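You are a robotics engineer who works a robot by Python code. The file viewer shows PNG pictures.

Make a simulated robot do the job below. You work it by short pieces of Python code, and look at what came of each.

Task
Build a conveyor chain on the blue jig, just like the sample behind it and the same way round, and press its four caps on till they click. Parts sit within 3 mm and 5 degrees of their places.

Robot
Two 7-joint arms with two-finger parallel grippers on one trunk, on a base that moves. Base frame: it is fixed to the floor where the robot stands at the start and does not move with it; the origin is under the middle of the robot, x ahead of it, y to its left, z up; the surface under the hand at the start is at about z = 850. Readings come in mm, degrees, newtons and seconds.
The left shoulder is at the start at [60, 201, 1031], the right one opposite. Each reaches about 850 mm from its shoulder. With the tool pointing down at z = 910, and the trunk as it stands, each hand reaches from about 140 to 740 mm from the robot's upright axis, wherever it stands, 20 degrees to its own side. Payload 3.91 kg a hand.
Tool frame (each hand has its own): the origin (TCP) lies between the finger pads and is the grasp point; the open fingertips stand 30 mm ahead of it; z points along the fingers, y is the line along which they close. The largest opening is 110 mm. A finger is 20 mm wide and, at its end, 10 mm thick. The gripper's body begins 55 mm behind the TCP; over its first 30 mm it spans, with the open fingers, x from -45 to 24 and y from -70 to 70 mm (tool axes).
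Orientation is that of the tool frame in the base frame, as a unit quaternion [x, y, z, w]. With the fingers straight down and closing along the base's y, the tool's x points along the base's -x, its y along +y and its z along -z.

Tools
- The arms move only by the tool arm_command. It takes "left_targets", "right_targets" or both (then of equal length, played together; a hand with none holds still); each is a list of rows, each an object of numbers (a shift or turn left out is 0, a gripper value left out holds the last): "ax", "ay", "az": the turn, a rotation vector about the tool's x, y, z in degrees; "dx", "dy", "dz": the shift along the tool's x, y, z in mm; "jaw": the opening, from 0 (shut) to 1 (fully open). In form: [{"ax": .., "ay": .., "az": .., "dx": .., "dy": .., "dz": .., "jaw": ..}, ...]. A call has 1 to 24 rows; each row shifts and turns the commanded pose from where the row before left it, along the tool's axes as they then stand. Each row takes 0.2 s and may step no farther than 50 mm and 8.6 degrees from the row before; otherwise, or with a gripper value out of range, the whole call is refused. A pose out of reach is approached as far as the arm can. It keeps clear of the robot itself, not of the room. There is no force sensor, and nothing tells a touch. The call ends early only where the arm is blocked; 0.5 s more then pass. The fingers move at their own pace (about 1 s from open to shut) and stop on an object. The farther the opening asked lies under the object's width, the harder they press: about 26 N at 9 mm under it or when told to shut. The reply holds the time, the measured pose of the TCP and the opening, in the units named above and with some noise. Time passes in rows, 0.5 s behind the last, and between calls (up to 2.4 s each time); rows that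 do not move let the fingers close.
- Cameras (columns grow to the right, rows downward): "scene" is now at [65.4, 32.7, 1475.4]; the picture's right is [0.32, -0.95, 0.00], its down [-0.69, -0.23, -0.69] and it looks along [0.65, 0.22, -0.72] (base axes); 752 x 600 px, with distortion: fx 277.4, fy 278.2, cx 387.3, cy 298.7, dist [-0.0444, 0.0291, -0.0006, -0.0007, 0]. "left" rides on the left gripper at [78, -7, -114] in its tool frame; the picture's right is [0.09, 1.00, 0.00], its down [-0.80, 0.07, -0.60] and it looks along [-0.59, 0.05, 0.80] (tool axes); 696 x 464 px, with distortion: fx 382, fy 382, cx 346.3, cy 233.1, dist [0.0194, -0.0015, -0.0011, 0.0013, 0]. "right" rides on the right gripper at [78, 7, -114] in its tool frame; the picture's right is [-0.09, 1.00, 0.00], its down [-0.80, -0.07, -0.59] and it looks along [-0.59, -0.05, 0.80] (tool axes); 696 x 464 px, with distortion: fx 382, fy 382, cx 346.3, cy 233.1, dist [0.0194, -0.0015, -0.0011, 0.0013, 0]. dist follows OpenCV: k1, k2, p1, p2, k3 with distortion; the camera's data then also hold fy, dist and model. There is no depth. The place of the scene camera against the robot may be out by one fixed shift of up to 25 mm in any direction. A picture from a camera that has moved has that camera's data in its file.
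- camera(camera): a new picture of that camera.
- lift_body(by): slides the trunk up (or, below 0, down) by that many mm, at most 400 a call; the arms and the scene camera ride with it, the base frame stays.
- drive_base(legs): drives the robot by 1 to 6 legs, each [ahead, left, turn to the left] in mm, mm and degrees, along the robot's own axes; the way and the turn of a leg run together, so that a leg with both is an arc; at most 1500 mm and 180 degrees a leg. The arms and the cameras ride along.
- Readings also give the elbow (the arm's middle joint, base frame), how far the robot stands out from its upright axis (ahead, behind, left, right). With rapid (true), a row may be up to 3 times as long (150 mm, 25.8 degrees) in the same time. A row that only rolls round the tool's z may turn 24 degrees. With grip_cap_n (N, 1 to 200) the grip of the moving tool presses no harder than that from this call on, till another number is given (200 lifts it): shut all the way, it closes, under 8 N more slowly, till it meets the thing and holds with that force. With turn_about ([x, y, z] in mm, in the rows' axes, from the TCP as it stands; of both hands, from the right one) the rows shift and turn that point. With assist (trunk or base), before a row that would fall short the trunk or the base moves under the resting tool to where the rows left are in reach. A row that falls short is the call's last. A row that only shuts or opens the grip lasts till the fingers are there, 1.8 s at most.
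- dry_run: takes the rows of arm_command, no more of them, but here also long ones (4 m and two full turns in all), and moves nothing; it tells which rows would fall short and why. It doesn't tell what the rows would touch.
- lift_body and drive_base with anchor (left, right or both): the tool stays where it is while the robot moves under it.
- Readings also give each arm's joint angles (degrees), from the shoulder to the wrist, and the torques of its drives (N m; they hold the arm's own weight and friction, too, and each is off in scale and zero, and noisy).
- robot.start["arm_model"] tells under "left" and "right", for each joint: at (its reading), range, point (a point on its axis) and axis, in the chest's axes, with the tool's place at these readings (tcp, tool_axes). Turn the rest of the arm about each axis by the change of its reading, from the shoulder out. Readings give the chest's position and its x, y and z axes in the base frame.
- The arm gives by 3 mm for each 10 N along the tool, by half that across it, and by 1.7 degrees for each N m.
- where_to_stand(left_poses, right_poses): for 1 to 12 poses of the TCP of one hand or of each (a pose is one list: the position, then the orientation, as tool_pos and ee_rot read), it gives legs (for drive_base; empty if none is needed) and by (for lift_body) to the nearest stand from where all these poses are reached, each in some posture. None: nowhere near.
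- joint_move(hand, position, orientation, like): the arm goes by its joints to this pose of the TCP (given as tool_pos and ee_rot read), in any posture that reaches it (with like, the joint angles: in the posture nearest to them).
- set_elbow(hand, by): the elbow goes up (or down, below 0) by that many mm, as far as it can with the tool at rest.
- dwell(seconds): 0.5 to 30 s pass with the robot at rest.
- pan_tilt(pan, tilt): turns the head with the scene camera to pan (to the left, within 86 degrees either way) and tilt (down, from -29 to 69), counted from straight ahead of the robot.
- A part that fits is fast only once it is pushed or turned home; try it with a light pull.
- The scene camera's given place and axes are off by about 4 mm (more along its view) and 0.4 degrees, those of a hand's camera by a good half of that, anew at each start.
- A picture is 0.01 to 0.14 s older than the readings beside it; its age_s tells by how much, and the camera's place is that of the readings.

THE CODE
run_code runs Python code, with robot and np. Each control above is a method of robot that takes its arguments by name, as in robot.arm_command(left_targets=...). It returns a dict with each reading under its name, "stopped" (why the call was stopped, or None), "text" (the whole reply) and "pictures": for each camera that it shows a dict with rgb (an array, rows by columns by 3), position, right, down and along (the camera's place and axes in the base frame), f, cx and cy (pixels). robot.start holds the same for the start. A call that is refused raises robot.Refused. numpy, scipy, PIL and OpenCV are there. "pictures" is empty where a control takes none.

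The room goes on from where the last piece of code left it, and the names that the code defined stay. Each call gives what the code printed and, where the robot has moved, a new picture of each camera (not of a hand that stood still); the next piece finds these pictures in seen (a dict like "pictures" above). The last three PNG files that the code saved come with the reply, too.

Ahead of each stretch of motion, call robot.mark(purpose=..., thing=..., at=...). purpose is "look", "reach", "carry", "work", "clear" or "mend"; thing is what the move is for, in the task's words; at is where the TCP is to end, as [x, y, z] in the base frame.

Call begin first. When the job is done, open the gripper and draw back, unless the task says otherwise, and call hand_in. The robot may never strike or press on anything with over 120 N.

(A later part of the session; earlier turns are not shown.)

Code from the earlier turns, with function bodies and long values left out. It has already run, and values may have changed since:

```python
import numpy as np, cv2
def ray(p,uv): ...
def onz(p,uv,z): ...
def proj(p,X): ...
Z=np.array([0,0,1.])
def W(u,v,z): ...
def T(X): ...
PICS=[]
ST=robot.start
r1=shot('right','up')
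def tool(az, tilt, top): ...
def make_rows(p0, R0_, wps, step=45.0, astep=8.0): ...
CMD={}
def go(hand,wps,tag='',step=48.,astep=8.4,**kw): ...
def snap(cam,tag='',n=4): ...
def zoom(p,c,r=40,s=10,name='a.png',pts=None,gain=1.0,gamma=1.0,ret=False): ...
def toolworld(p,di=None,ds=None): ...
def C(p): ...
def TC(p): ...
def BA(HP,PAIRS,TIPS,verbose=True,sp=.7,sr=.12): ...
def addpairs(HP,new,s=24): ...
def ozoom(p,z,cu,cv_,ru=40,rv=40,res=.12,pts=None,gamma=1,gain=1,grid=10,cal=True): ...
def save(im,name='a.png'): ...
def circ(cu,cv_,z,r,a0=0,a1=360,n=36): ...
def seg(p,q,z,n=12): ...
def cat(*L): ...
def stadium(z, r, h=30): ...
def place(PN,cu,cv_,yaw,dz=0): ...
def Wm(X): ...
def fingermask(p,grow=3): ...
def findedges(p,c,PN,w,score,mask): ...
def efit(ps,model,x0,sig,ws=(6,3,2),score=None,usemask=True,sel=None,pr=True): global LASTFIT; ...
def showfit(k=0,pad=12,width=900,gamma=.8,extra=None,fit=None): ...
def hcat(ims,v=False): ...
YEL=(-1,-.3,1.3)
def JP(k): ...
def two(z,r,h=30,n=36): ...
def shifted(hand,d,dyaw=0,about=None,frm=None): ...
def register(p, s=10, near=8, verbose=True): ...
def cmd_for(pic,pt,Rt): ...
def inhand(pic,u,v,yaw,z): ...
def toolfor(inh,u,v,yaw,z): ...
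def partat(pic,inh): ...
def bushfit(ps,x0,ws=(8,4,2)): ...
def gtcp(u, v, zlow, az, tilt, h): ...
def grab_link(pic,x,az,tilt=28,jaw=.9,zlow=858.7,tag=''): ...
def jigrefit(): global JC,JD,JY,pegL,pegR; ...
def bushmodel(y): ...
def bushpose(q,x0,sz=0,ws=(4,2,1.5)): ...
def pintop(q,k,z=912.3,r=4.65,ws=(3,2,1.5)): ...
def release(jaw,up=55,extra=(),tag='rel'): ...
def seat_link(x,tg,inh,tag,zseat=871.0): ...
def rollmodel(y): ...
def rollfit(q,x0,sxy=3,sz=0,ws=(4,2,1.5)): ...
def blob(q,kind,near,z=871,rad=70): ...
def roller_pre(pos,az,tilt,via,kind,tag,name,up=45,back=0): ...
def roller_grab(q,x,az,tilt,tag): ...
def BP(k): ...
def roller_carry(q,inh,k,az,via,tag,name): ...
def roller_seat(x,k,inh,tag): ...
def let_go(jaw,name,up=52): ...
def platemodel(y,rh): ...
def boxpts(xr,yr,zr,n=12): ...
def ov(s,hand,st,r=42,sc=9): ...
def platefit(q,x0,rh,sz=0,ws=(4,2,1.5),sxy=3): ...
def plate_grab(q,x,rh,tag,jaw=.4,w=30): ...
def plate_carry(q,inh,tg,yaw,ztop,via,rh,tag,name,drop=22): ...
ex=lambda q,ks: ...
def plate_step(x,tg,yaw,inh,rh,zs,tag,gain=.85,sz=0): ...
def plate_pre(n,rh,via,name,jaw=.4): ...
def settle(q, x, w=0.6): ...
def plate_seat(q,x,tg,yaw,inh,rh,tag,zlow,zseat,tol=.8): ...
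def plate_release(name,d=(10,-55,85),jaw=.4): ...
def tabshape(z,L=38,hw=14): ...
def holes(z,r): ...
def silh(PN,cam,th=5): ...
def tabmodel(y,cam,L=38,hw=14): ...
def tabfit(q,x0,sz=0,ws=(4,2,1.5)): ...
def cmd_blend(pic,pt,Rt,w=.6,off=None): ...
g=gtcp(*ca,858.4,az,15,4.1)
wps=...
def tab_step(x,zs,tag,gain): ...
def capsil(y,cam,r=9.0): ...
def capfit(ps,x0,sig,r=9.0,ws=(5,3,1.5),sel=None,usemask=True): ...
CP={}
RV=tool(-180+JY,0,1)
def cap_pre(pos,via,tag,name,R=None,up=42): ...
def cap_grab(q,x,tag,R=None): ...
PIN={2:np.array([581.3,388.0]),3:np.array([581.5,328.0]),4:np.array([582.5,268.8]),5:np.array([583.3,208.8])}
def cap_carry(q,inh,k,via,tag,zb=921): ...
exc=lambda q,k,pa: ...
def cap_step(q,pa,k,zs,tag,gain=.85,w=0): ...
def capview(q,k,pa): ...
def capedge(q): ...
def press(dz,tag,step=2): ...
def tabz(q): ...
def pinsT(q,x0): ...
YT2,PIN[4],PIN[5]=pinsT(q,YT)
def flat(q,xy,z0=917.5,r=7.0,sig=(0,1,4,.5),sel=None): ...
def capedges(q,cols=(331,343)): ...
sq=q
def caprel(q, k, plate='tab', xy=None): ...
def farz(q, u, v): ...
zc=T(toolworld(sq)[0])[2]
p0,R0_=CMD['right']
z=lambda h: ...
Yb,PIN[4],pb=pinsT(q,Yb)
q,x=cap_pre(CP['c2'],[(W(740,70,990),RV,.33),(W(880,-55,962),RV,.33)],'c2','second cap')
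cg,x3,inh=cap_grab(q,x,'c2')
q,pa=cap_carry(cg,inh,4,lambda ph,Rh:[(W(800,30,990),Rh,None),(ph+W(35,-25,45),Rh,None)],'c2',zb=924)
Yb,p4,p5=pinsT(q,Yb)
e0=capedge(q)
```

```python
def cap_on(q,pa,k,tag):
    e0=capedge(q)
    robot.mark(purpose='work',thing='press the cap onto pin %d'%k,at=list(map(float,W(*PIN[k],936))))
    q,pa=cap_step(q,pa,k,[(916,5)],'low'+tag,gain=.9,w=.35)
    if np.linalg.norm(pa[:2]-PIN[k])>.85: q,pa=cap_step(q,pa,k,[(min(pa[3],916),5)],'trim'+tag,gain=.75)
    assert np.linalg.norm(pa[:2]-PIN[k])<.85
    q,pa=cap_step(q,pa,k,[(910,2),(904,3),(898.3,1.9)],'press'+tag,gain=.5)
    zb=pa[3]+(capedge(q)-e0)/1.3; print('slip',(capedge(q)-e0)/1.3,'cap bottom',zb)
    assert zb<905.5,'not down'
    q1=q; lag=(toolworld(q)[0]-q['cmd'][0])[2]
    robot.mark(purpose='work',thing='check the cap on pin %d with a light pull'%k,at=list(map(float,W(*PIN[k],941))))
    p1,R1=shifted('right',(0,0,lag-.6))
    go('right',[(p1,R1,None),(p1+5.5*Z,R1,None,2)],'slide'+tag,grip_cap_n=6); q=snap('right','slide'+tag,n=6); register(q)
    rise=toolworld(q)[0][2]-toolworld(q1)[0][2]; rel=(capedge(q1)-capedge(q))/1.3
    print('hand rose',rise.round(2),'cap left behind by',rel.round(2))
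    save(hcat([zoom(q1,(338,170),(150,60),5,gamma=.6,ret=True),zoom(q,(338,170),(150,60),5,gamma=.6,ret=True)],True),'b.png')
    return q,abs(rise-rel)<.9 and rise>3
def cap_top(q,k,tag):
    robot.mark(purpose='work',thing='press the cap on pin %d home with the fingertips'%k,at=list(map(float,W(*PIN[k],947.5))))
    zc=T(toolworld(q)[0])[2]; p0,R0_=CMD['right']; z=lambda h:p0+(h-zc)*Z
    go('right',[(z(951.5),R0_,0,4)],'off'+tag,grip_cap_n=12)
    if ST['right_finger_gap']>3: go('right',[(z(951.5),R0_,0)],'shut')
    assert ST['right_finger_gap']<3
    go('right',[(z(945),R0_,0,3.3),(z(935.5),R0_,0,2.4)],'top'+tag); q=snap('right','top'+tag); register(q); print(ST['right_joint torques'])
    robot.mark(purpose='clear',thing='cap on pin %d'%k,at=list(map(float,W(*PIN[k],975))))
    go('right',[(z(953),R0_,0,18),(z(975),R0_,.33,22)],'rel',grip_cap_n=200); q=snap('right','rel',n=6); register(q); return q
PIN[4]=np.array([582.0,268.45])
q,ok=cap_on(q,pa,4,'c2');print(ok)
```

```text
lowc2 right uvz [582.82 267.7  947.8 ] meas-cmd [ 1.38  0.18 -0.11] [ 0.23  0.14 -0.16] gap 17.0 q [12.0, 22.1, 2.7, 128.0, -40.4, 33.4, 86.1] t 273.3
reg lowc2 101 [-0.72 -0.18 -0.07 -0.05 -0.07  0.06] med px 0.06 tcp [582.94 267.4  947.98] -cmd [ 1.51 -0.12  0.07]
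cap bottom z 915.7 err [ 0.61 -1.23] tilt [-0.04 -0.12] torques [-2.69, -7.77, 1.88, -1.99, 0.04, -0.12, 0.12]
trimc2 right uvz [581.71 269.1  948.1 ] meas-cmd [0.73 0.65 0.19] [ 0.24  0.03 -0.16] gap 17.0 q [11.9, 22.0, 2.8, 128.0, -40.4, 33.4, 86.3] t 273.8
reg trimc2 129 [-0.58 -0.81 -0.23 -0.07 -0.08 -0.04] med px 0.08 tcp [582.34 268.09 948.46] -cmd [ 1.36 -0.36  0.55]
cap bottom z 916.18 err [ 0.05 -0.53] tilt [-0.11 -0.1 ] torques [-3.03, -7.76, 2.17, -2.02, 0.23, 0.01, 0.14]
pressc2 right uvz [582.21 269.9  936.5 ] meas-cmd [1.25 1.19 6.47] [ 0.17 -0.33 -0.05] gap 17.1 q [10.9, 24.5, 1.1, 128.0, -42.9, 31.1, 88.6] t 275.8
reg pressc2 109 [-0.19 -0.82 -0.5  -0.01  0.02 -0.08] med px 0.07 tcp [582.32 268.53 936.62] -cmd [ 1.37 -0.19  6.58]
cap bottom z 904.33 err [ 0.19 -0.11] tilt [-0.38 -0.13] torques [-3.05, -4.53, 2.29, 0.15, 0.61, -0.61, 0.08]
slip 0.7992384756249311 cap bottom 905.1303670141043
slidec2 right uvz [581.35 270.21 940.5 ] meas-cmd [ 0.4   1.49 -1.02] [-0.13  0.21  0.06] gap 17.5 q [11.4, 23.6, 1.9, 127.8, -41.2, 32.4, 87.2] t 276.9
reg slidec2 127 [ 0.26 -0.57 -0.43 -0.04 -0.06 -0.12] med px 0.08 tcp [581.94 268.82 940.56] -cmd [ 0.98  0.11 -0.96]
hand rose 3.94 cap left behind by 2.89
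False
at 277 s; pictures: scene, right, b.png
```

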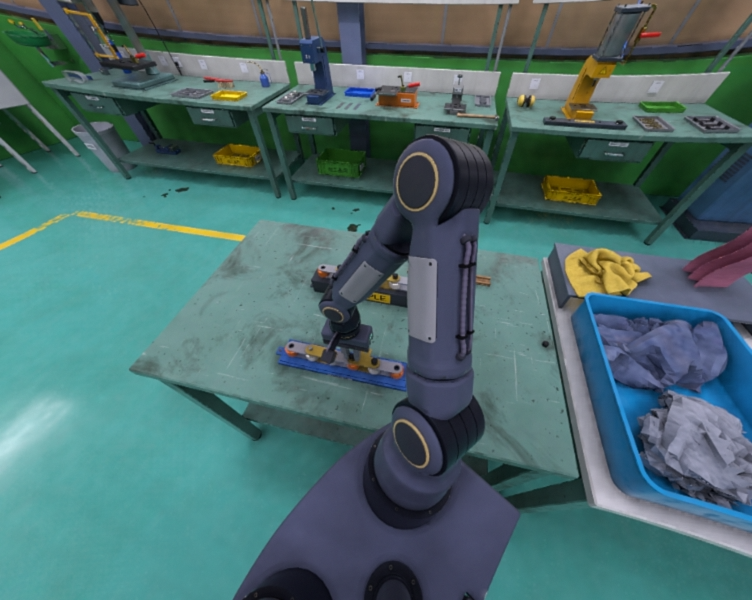

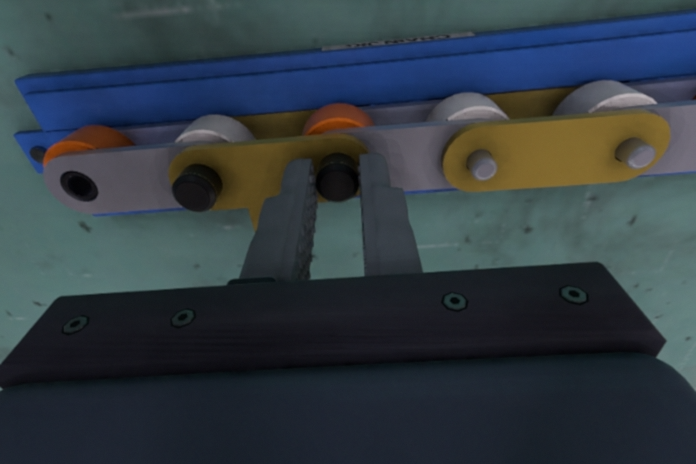

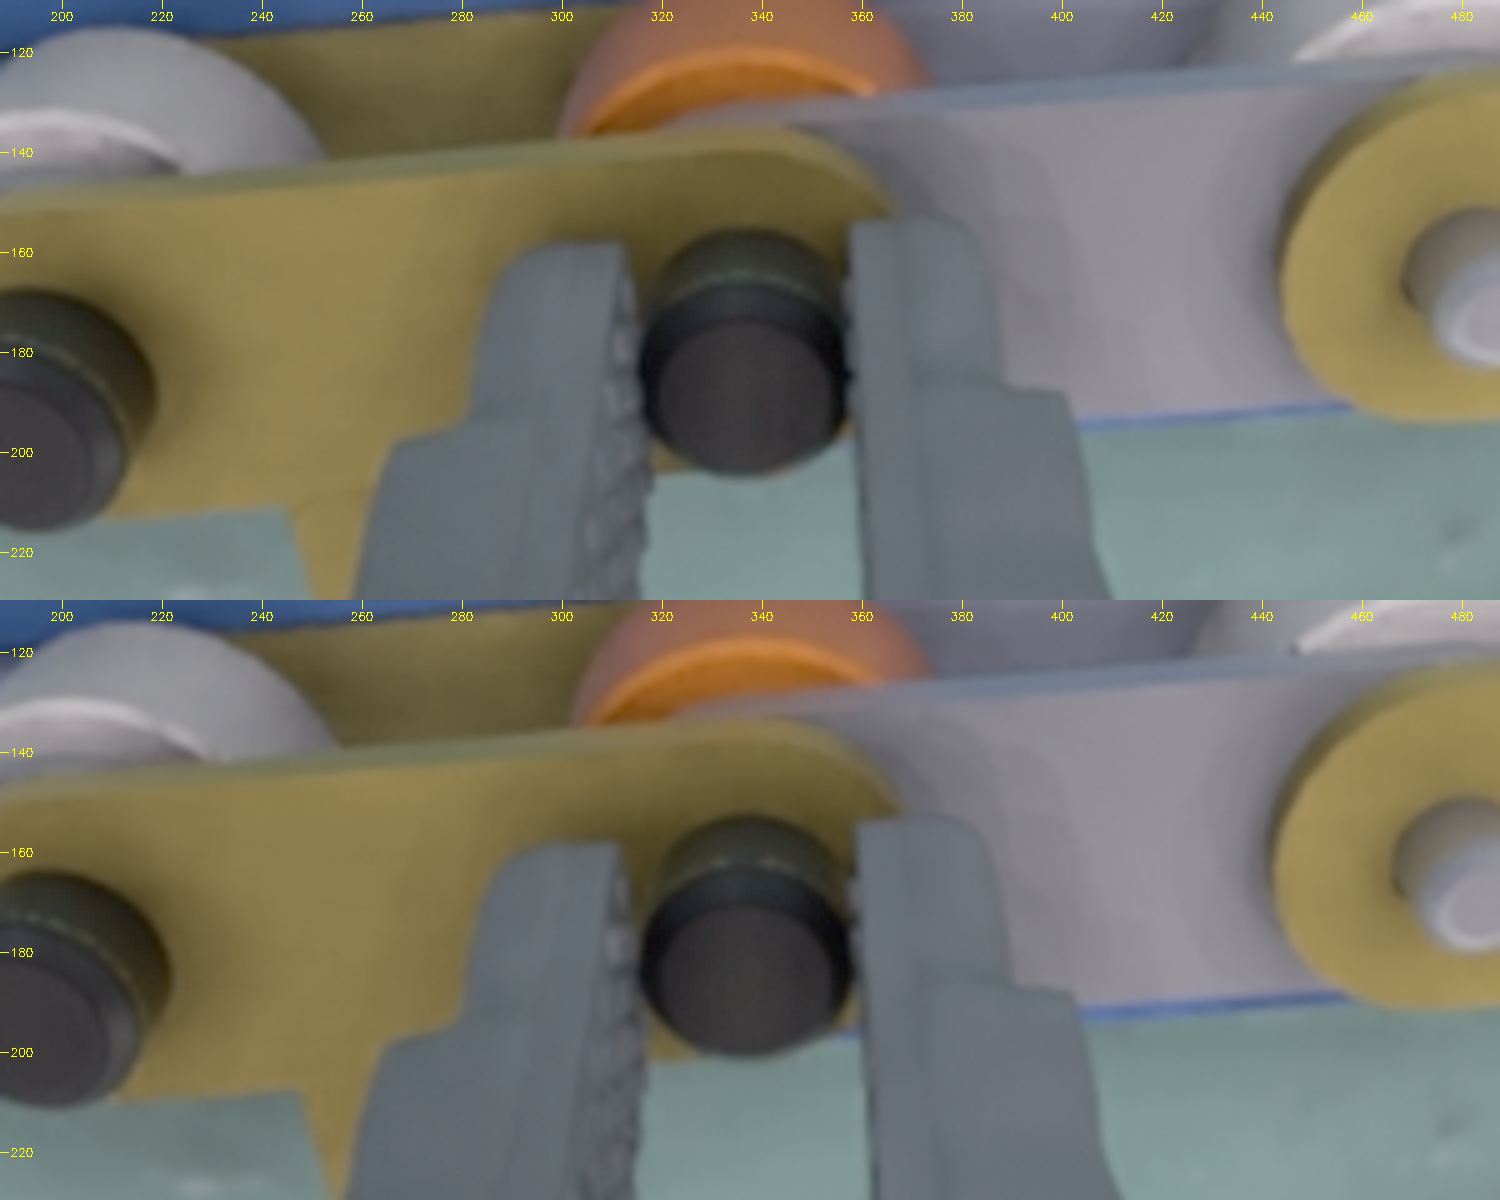

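```python
q=cap_top(q,4,'c2'); relc2=q
def plainfit(q,x0):
    cam=T(C(q)['position'])
    y=efit(q,lambda y:silh(place(stadium(y[3],15.0),*y[:3]),cam),[*x0[:3],904.6],[1.5,1.5,2,0],ws=(4,2,1.5),score=YEL)
    a=np.radians(y[2]); d=30*np.array([-np.sin(a),np.cos(a)]); print('pins',y[:2]+d,y[:2]-d); return y,y[:2]+d,y[:2]-d
Yp,PIN[2],PIN[3]=plainfit(q,[581.4,358,.4])
s7=snap('scene','bin')
save(hcat([zoom(s7,(590,380),(70,110),5,ret=True),zoom(r1,(130,210),(130,110),4,ret=True)]),'a.png')
print(T(onz(s7,(545,343),856)))
for z in (900,950,1000):
    print(z,'scene',T(onz(s7,[(581,300),(598,400),(612,470)],z)).tolist(),'\n   r1',T(onz(C(r1),[(130,145),(170,210),(215,280)],z)).tolist())
```

```text
offc2 right uvz [581.38 270.3  953.1 ] meas-cmd [0.42 1.59 0.64] [ 0.09  0.36 -0.05] gap 1.9 q [11.8, 21.2, 3.2, 127.8, -38.9, 34.4, 85.1] t 278.0
topc2 right uvz [579.86 269.53 946.9 ] meas-cmd [-1.1   0.82 10.44] [ 0.13  0.01 -0.05] gap 0.1 q [11.4, 22.6, 2.3, 127.8, -40.2, 33.0, 86.2] t 279.5
reg topc2 141 [ 0.55 -0.63  0.3   0.02 -0.   -0.05] med px 0.07 tcp [581.01 268.71 947.62] -cmd [ 0.06 -0.01 11.17]
[-1.83, -2.03, 0.74, -0.29, 0.2, -0.84, 0.12]
rel right uvz [582.6  269.81 976.7 ] meas-cmd [1.64 1.1  0.74] [ 0.01  0.   -0.05] gap 36.0 q [11.4, 17.1, 4.6, 127.1, -35.2, 39.0, 82.1] t 280.4
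reg rel 145 [-0.41  0.18  0.41  0.08 -0.02 -0.03] med px 0.07 tcp [581.88 269.19 977.46] -cmd [0.93 0.47 1.5 ]
fit [581.63 358.32   0.04 904.6 ] sd [0.05 0.08 0.11 0.  ] n 62 med 0.2
pins [581.61 388.32] [581.65 328.32]
[ 790.09 -268.64  856.  ]
900 scene [[949.941864082796, -379.293242787962, 900.0], [618.7917793035382, -353.7836876853073, 900.0], [467.57666396204354, -344.78174067434617, 900.0]] 
   r1 [[462.16926616357654, -375.616770918228, 900.0], [557.435150531, -383.5481964431676, 900.0], [690.9755083405535, -391.46546233534326, 900.0]]
950 scene [[898.9438559199236, -343.9237092285125, 950.0], [592.5915908785167, -320.32440986216557, 950.0], [452.70005763538177, -311.9965640202145, 950.0]] 
   r1 [[450.93339016482645, -340.32155004528437, 950.0], [535.2629005717289, -347.34246037208425, 950.0], [653.4730349594919, -354.35083656973126, 950.0]]
1000 scene [[847.9458477570515, -308.554175669063, 1000.0], [566.3914024534953, -286.86513203902393, 1000.0], [437.82345130871994, -279.21138736608304, 1000.0]] 
   r1 [[439.69751416607636, -305.02632917234075, 1000.0], [513.0906506124578, -311.1367243010009, 1000.0], [615.9705615784303, -317.2362108041192, 1000.0]]
at 280 s; pictures: scene, right, a.png
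```

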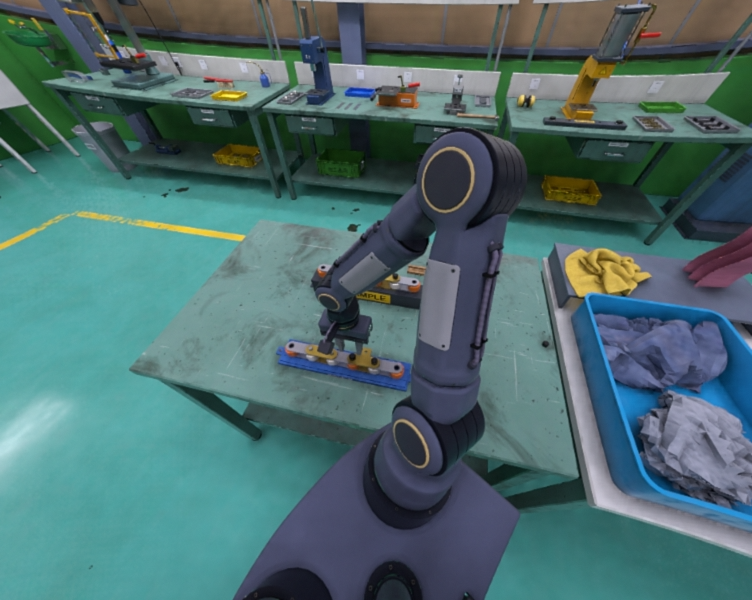

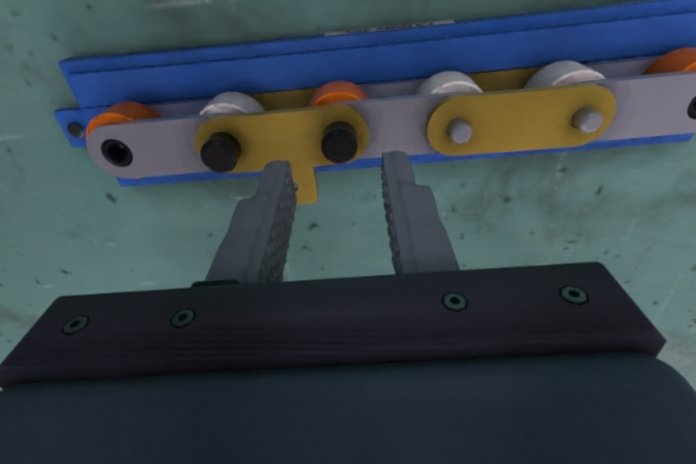

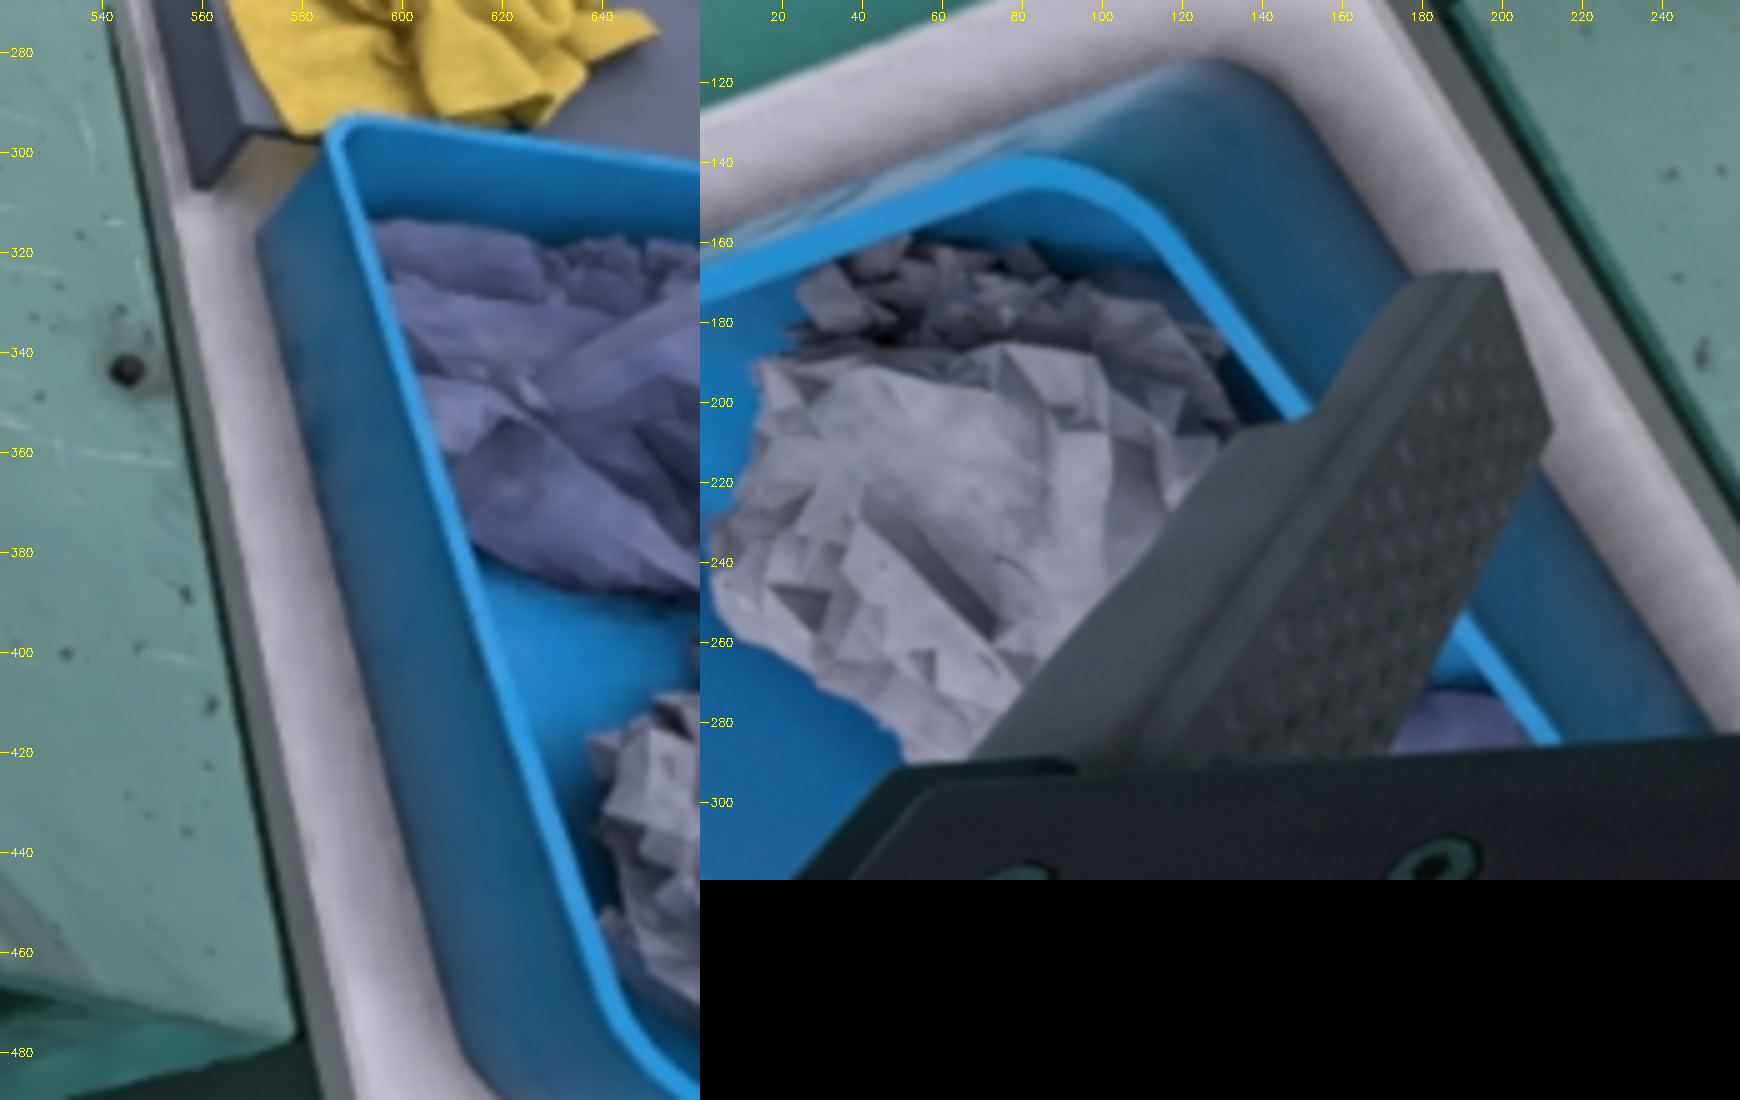

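```python
import inspect
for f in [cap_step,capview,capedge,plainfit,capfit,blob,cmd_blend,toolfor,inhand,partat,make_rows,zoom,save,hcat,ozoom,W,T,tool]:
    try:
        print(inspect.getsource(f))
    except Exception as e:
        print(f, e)
s=snap('scene','s8'); save(s['rgb'],'a.png')
print(T(CMD['right'][0]), ST['right_joint torques'])
```

```text
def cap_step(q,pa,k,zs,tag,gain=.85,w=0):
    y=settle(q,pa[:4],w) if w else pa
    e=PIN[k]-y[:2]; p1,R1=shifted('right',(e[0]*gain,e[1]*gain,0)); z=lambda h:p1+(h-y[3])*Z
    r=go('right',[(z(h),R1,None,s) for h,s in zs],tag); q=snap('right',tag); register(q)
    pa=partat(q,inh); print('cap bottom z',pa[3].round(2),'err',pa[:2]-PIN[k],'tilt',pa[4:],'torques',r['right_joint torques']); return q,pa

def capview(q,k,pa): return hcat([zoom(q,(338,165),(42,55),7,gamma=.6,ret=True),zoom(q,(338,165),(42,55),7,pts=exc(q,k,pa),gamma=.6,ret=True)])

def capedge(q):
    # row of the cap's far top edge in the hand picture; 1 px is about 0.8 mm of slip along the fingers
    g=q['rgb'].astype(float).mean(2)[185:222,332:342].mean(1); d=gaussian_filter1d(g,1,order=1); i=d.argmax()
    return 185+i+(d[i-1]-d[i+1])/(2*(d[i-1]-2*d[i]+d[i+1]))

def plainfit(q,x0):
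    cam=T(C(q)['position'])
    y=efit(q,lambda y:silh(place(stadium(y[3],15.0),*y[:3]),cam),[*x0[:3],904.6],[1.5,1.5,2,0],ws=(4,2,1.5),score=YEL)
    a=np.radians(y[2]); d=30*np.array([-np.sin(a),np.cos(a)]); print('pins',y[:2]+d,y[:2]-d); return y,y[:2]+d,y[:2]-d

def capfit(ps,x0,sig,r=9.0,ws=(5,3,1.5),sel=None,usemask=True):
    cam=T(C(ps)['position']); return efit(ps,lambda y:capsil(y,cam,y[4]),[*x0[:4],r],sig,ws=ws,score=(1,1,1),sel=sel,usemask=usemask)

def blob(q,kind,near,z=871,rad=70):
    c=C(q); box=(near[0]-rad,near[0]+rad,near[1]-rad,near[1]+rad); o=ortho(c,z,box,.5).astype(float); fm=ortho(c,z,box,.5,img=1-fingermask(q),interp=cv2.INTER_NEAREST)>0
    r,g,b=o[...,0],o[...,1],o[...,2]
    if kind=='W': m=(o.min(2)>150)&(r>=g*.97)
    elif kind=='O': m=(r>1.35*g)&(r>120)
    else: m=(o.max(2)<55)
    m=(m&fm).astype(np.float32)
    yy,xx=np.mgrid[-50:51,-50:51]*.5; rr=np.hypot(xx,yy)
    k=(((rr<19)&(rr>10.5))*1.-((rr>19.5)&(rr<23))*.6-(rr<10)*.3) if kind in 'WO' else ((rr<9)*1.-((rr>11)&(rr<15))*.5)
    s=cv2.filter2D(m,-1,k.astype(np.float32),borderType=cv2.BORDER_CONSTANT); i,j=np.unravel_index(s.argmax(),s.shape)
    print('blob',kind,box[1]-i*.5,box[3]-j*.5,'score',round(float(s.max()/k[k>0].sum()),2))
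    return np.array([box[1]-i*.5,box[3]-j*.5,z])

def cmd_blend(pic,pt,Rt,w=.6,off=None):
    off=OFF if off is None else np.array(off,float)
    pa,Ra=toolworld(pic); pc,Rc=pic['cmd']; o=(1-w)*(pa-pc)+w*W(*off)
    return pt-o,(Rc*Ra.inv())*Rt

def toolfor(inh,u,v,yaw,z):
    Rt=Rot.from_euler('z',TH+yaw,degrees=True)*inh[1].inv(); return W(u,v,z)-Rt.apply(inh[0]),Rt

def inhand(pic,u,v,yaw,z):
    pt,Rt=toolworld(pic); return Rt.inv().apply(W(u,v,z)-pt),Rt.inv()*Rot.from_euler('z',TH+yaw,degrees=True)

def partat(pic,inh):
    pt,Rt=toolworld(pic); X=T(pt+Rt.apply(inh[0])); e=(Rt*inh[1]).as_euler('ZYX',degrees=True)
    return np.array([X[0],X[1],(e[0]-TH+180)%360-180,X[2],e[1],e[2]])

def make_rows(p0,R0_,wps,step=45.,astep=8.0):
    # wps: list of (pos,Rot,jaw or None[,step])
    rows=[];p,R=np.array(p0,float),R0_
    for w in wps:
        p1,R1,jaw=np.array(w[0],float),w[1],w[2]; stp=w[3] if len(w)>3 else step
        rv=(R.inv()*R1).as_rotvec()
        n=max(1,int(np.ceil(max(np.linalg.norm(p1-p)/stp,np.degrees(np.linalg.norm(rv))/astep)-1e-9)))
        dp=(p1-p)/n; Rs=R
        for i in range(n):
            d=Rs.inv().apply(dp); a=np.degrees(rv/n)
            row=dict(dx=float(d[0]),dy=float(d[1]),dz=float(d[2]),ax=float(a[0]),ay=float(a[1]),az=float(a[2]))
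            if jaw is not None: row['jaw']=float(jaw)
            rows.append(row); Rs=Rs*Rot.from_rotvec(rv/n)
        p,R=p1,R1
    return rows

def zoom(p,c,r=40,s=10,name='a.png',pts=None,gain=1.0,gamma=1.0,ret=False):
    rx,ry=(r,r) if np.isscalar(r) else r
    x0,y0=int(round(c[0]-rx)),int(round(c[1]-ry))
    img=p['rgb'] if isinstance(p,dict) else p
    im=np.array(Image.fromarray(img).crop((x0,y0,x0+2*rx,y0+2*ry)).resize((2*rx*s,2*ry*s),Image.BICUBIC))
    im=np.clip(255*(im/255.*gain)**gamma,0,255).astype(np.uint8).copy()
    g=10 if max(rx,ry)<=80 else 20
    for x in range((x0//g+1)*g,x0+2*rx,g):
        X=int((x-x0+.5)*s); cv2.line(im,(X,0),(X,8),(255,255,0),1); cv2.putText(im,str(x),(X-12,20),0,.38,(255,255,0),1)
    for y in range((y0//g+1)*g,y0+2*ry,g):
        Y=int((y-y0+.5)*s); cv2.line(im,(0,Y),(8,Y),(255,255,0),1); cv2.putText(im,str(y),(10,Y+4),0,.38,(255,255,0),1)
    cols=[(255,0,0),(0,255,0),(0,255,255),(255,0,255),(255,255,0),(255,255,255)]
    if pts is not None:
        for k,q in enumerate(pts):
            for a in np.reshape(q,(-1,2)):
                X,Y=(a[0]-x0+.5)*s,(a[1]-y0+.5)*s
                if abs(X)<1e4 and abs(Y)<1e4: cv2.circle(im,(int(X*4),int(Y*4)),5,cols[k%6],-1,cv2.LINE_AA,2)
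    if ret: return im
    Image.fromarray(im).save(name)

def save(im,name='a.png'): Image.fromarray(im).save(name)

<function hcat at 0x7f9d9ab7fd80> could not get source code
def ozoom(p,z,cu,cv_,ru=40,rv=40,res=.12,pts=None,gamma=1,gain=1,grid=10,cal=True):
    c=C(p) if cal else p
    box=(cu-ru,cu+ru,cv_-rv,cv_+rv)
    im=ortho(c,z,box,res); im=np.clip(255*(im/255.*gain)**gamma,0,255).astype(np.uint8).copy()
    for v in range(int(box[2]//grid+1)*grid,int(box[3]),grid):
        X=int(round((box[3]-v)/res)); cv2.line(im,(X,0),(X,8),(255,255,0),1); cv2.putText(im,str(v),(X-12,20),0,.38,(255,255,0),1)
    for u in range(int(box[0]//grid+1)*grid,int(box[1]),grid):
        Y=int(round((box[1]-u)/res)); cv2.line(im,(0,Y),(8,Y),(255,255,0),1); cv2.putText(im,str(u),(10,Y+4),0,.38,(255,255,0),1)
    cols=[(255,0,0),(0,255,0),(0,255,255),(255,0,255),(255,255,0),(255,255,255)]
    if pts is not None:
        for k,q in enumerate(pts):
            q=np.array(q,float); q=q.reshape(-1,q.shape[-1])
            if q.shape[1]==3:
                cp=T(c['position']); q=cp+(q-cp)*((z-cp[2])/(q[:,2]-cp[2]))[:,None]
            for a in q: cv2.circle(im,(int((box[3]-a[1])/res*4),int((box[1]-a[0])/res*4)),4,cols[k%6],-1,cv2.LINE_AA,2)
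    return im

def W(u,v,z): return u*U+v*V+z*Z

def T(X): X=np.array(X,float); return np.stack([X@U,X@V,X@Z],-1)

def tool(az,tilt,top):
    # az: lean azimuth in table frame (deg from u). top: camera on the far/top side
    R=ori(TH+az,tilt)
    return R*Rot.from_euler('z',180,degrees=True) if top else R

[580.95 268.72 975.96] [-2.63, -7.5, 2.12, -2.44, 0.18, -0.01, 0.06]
at 280 s; pictures: a.png
```

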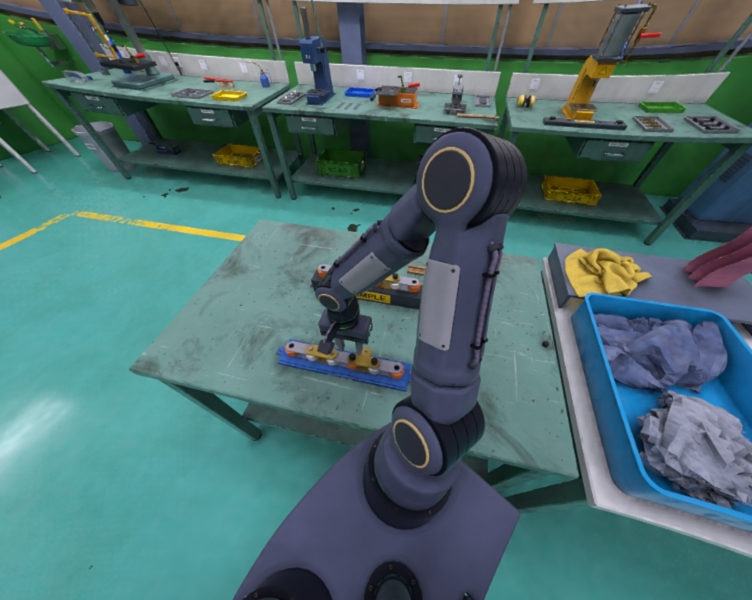

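```python
save(hcat([ozoom(s,855,780,-267,80,130,res=.4,grid=20),zoom(s,(548,340),40,5,ret=True)]),'a.png')
g=W(780,-267,883.3)
wps=[(W(640,100,995),RV,.33),(W(755,-215,975),RV,.33),(g+42*Z,RV,.33,38),(g,RV,None)]
print(robot.dry_run(right_targets=make_rows(*CMD['right'],wps,step=300,astep=30))['text'])
print({k:v for k,v in ST.items() if k not in('pictures','text')})
```

```text
Traceback (most recent call last):
  File "code95", line 2, in <module>
    save(hcat([ozoom(s,855,780,-267,80,130,res=.4,grid=20),zoom(s,(548,340),40,5,ret=True)]),'a.png')
               ~~~~~^^^^^^^^^^^^^^^^^^^^^^^^^^^^^^^^^^^^^^
  File "code15", line 10, in ozoom
    c=C(p) if cal else p
      ~^^^
KeyError: 'scene'
at 280 s; pictures: none, as the robot has not moved
```

```python
save(hcat([ozoom(s,855,780,-267,80,130,res=.4,grid=20,cal=False),zoom(s,(548,340),40,5,ret=True)]),'a.png')
g=W(780,-267,883.3)
wps=[(W(640,100,995),RV,.33),(W(755,-215,975),RV,.33),(g+42*Z,RV,.33,38),(g,RV,None)]
print(robot.dry_run(right_targets=make_rows(*CMD['right'],wps,step=300,astep=30))['text'])
print({k:v for k,v in ST.items() if k not in('pictures','text')})
```

```text
every row is in reach
{'stopped': None, 'time': 280.4, 'left_tool_pos': [-106.3, 606.3, 1213.4], 'left_ee_rot': [-0.606, 0.795, -0.001, 0.0], 'left_finger_gap': 109.9, 'left_joint angles': [13.3, 2.7, 0.5, 87.8, -19.6, 85.2, -11.9], 'left_joint torques': [-3.36, -6.82, 2.58, -7.13, 0.09, -0.02, -0.04], 'left_elbow': [-126.8, 293.1, 1445.1], 'right_tool_pos': [504.9, 396.6, 976.7], 'right_ee_rot': [-0.121, 0.993, -0.003, 0.0], 'right_finger_gap': 36.0, 'right_joint angles': [11.4, 17.1, 4.6, 127.1, -35.2, 39.0, 82.1], 'right_joint torques': [-2.63, -7.5, 2.12, -2.44, 0.18, -0.01, 0.06], 'right_elbow': [525.0, 199.5, 1425.6], "right joints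 allow a turn about the tool's z of": [180.0, -280.0], 'trunk travel left (down, up)': [-574.0, 16.0], 'robot x, y, heading': [165.4, 137.2, 74.7], 'stands out': [426.0, 287.0, 455.0, 398.0], 'chest position': [165.2, 138.7, 1129.4], 'chest axes': [[0.2644, 0.9644, -0.0015], [-0.9644, 0.2644, -0.0001], [0.0003, 0.0015, 1.0]], 'head pan, tilt': [-48.0, 50.0]}
at 280 s; pictures: scene, a.png
```

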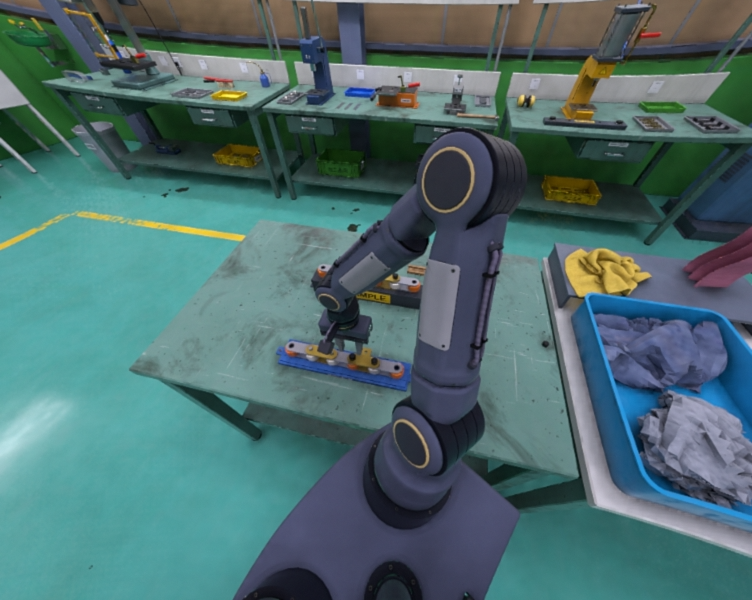

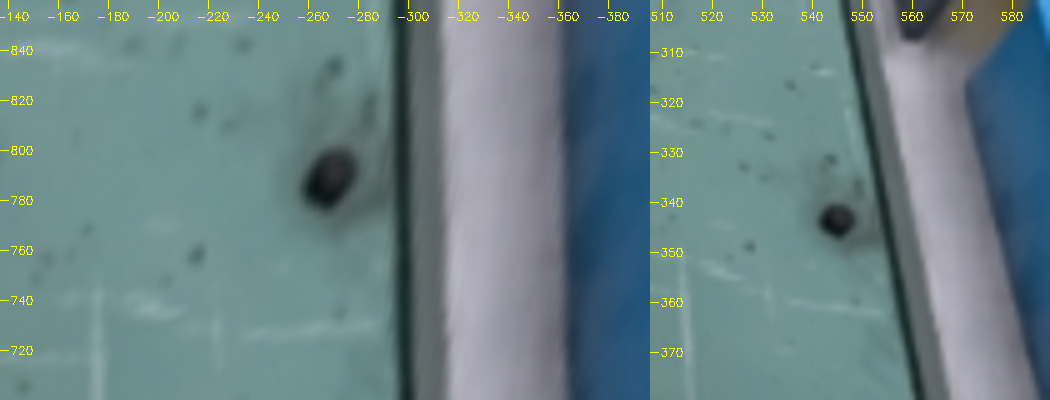

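```python
q,x=cap_pre((782,-267),[(W(630,140,992),RV,.33),(W(758,-210,972),RV,.33)],'c3','third cap')
print(x)
cam=T(C(q)['position'])
save(ozoom(q,855,782,-267,50,60,res=.2,gamma=.7),'b.png')
```

```text
every row is in reach
prec3 right uvz [ 782.05 -266.56  924.7 ] meas-cmd [ 0.05  0.44 -0.6 ] [ 0.09  0.24 -0.03] gap 36.0 q [85.0, 34.5, -25.8, 79.7, 24.8, 51.2, -56.3] t 284.4
reg prec3 102 [-0.47 -0.5  -0.61  0.01 -0.07 -0.05] med px 0.09 tcp [ 782.26 -267.27  923.91] -cmd [ 0.26 -0.27 -1.39]
blob K 779.0 -268.5 score 0.85
fit [ 779.38 -267.89  859.66  850.      8.94] sd [0.14 0.06 0.57 0.   0.09] n 48 med 0.07
[ 779.38 -267.89  859.66  850.      8.94]
at 284 s; pictures: scene, right, b.png
```

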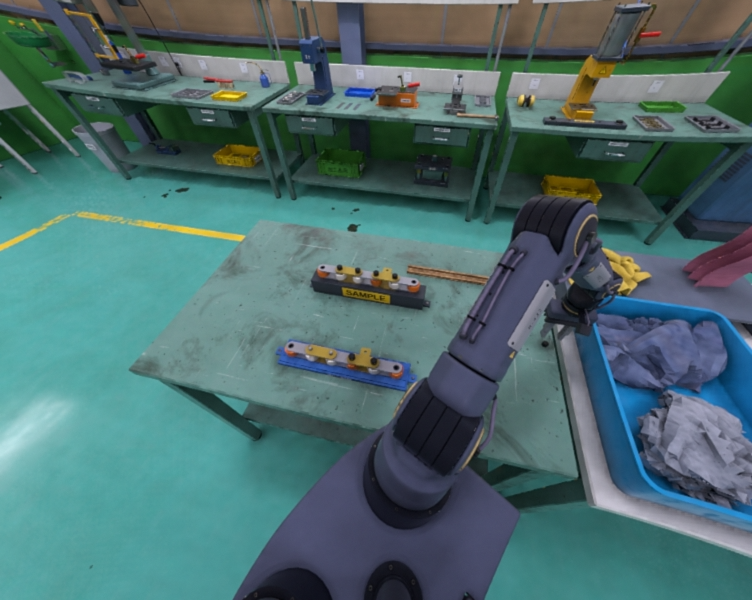

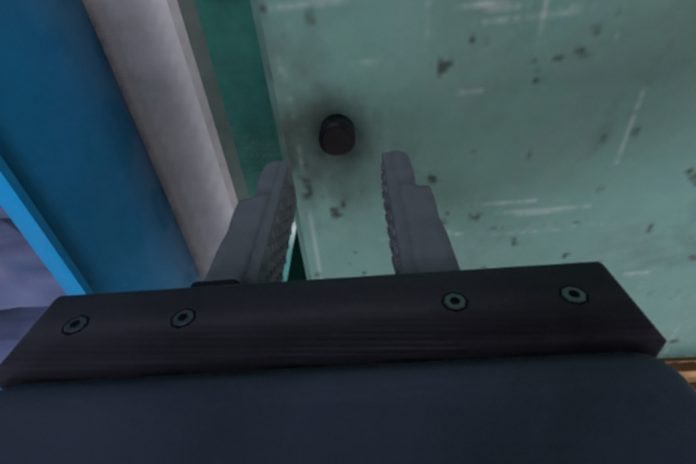

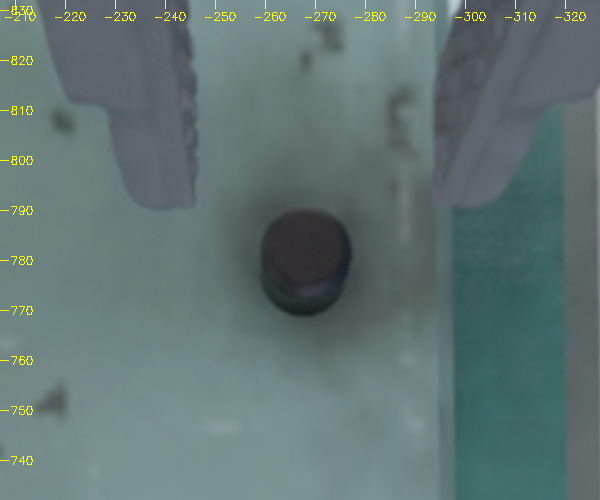

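```python
s=snap('scene','s9',n=8)
save(hcat([zoom(s,(368,285),(70,30),8,ret=True),zoom(s,(345,362),(70,30),8,ret=True)],True),'a.png')
cg,x3,inh=cap_grab(q,x,'c3')
print(inh[0])
q,pa=cap_carry(cg,inh,3,lambda ph,Rh:[(W(750,-190,985),Rh,None),(ph+W(35,-35,45),Rh,None)],'c3',zb=924)
Yp2,P2,P3=plainfit(q,Yp); print(Yp,Yp2)
save(capview(q,3,pa),'b.png')
```

```text
downc3 right uvz [ 780.7  -266.65  882.8 ] meas-cmd [1.79 1.41 0.05] [ 0.09  0.35 -0.08] gap 36.0 q [86.6, 39.4, -23.9, 79.2, 26.9, 46.9, -57.9] t 285.5
reg downc3 56 [-0.01 -1.56  0.25 -0.07  0.01  0.08] med px 0.19 tcp [ 780.48 -269.19  881.98] -cmd [ 1.58 -1.13 -0.76]
fit [ 779.49 -267.94  860.05  850.      8.93] sd [0.12 0.05 0.35 0.   0.08] n 48 med 0.1
tcp err [ 1.1  -1.3  -0.32]
gripc3 right uvz [ 780.43 -266.48  883.2 ] meas-cmd [1.52 1.57 0.45] [-0.01  0.22  0.03] gap 17.0 q [86.7, 39.2, -23.8, 79.4, 27.0, 46.7, -58.1] t 286.5
reg gripc3 73 [-0.4  -1.77 -0.43 -0.01 -0.09  0.05] med px 0.12 tcp [ 780.23 -268.93  882.45] -cmd [ 1.33 -0.87 -0.3 ]
fit [ 779.43 -268.97  860.05  850.      8.93] sd [0.06 0.08 0.   0.   0.  ] n 32 med 0.23
[ 0.81 -0.01 32.45]
every row is in reach
hovc3 right uvz [580.98 329.48 957.2 ] meas-cmd [-0.58  1.28  1.01] [-0.13  0.21  0.03] gap 17.0 q [4.8, 27.6, 2.5, 118.3, -35.4, 38.6, 86.9] t 291.1
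reg hovc3 97 [-0.02  0.1   0.49  0.1  -0.08 -0.06] med px 0.07 tcp [581.76 329.25 957.55] -cmd [0.2  1.05 1.36]
cap [580.97 329.23  -0.11 925.1   -0.03   0.02] err [-0.68  0.91]
fit [581.47 358.24   0.24 904.6 ] sd [0.05 0.09 0.13 0.  ] n 46 med 0.16
pins [581.34 388.24] [581.6  328.24]
[581.63 358.32   0.04 904.6 ] [581.47 358.24   0.24 904.6 ]
at 291 s; pictures: scene, right, a.png, b.png
```

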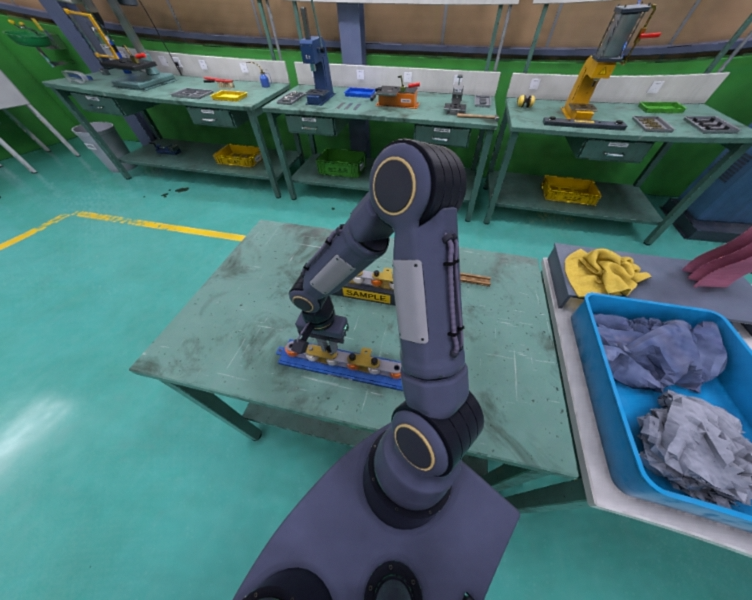

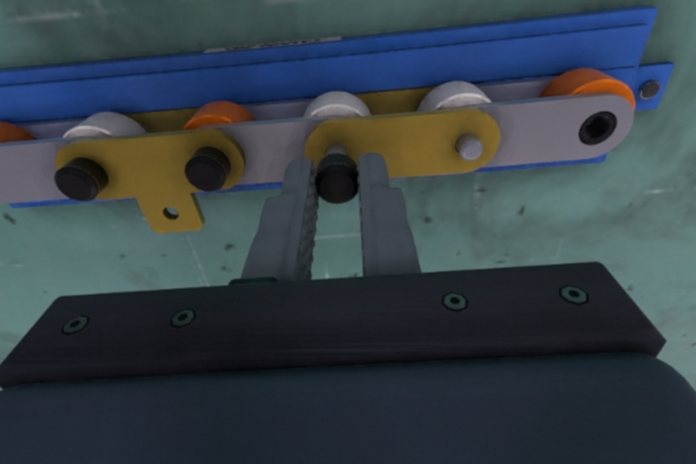

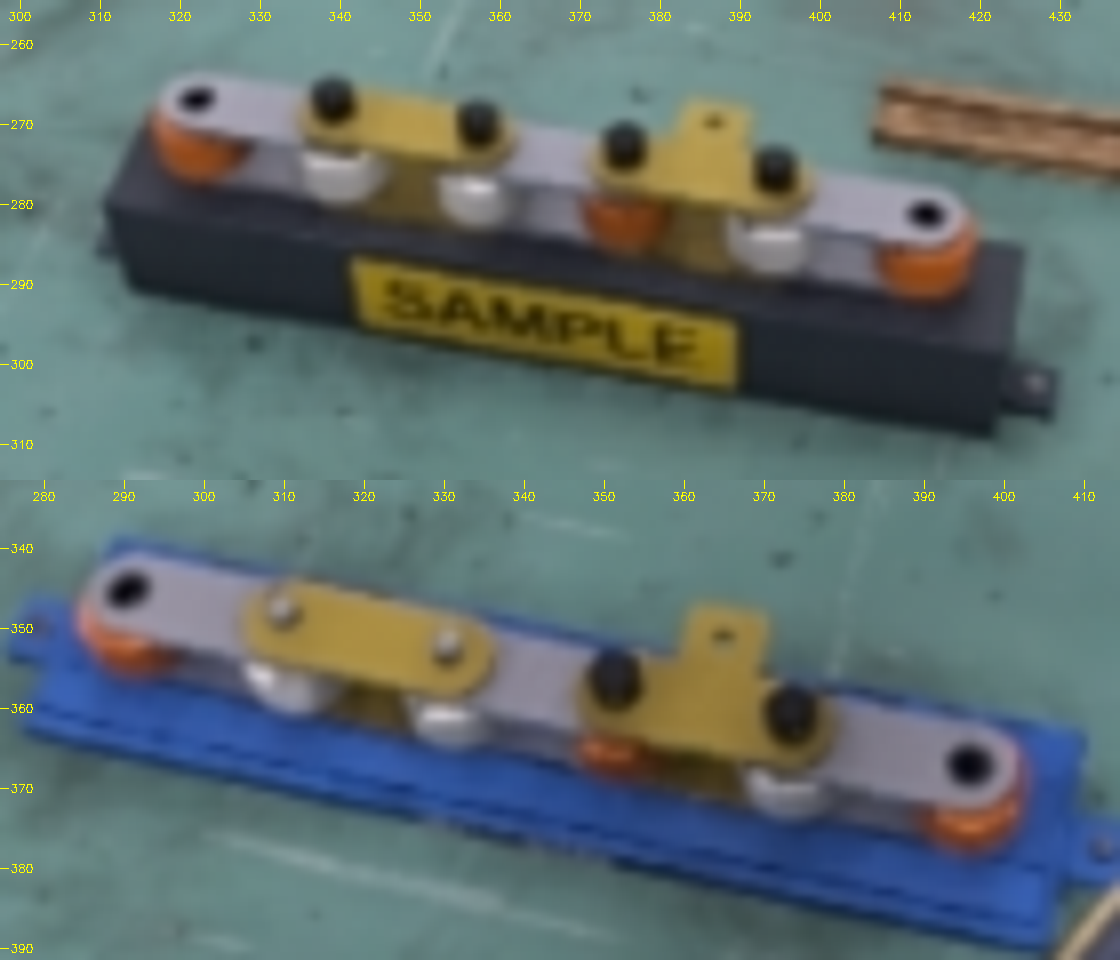

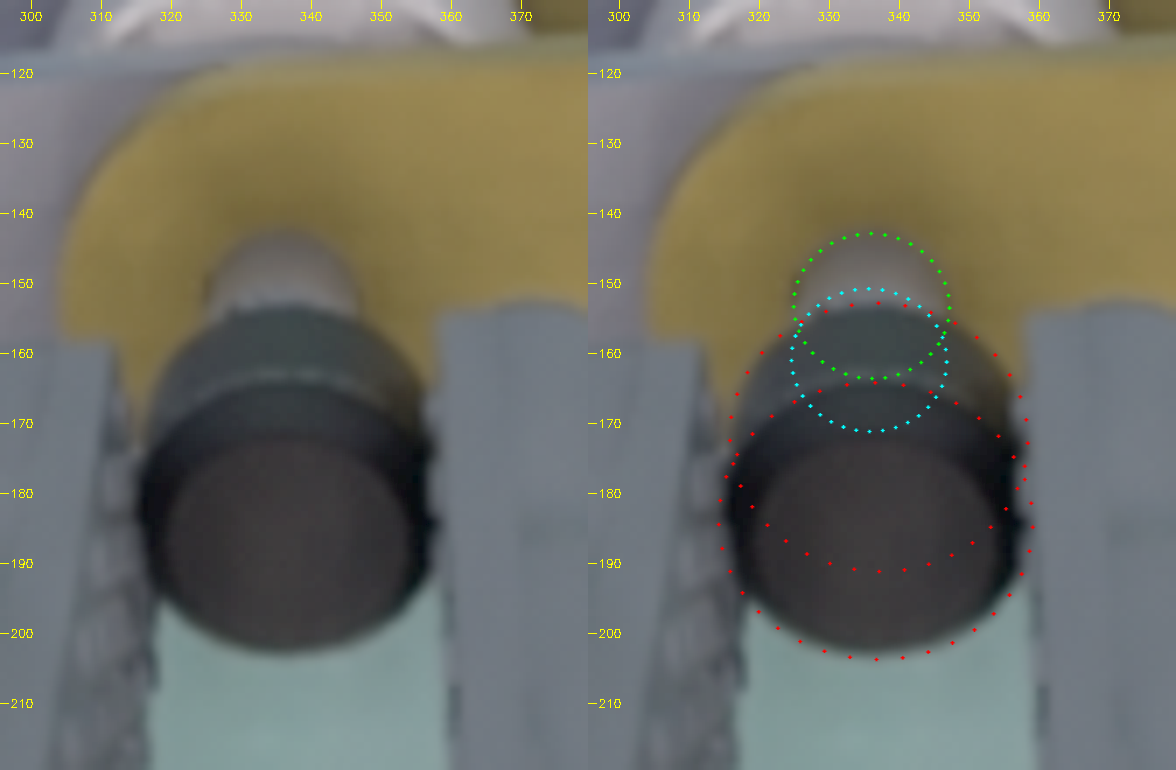

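```python
Yp,PIN[2],PIN[3]=Yp2,P2,P3
q,ok=cap_on(q,pa,3,'c3'); print(ok)
```

```text
lowc3 right uvz [581.88 329.37 948.3 ] meas-cmd [-0.09  1.92  0.91] [-0.13  0.21  0.05] gap 17.0 q [4.8, 29.0, 1.7, 118.5, -36.3, 36.9, 87.5] t 292.0
reg lowc3 91 [ 0.28 -0.46 -0.62  0.02 -0.   -0.04] med px 0.07 tcp [582.51 328.31 948.16] -cmd [0.54 0.86 0.78]
cap bottom z 915.72 err [0.06 0.01] tilt [ 0.09 -0.03] torques [-3.44, -8.72, 2.11, -2.75, 0.15, -0.09, 0.1]
pressc3 right uvz [582.14 329.62 936.1 ] meas-cmd [0.21 2.18 6.13] [ 0.24  0.02 -0.19] gap 17.2 q [4.6, 31.0, 0.5, 118.6, -37.6, 34.7, 88.6] t 293.9
reg pressc3 73 [-0.1  -0.67 -0.11 -0.09 -0.01  0.02] med px 0.07 tcp [582.48 328.3  936.3 ] -cmd [0.55 0.85 6.33]
cap bottom z 903.85 err [0.17 0.07] tilt [-0.16  0.09] torques [-2.68, -4.89, 1.19, -0.27, 0.15, -0.38, 0.05]
slip 1.2890393766626027 cap bottom 905.1370460953777
slidec3 right uvz [583.33 329.85 940.6 ] meas-cmd [ 1.39  2.41 -0.6 ] [ 0.23  0.14 -0.19] gap 17.7 q [4.5, 30.0, 0.7, 118.7, -37.0, 35.4, 88.1] t 295.1
reg slidec3 89 [-0.11 -1.07  0.51 -0.11 -0.01  0.04] med px 0.07 tcp [583.2  328.24 940.81] -cmd [ 1.26  0.8  -0.39]
hand rose 4.51 cap left behind by 5.03
True
at 295 s; pictures: scene, right, b.png
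```

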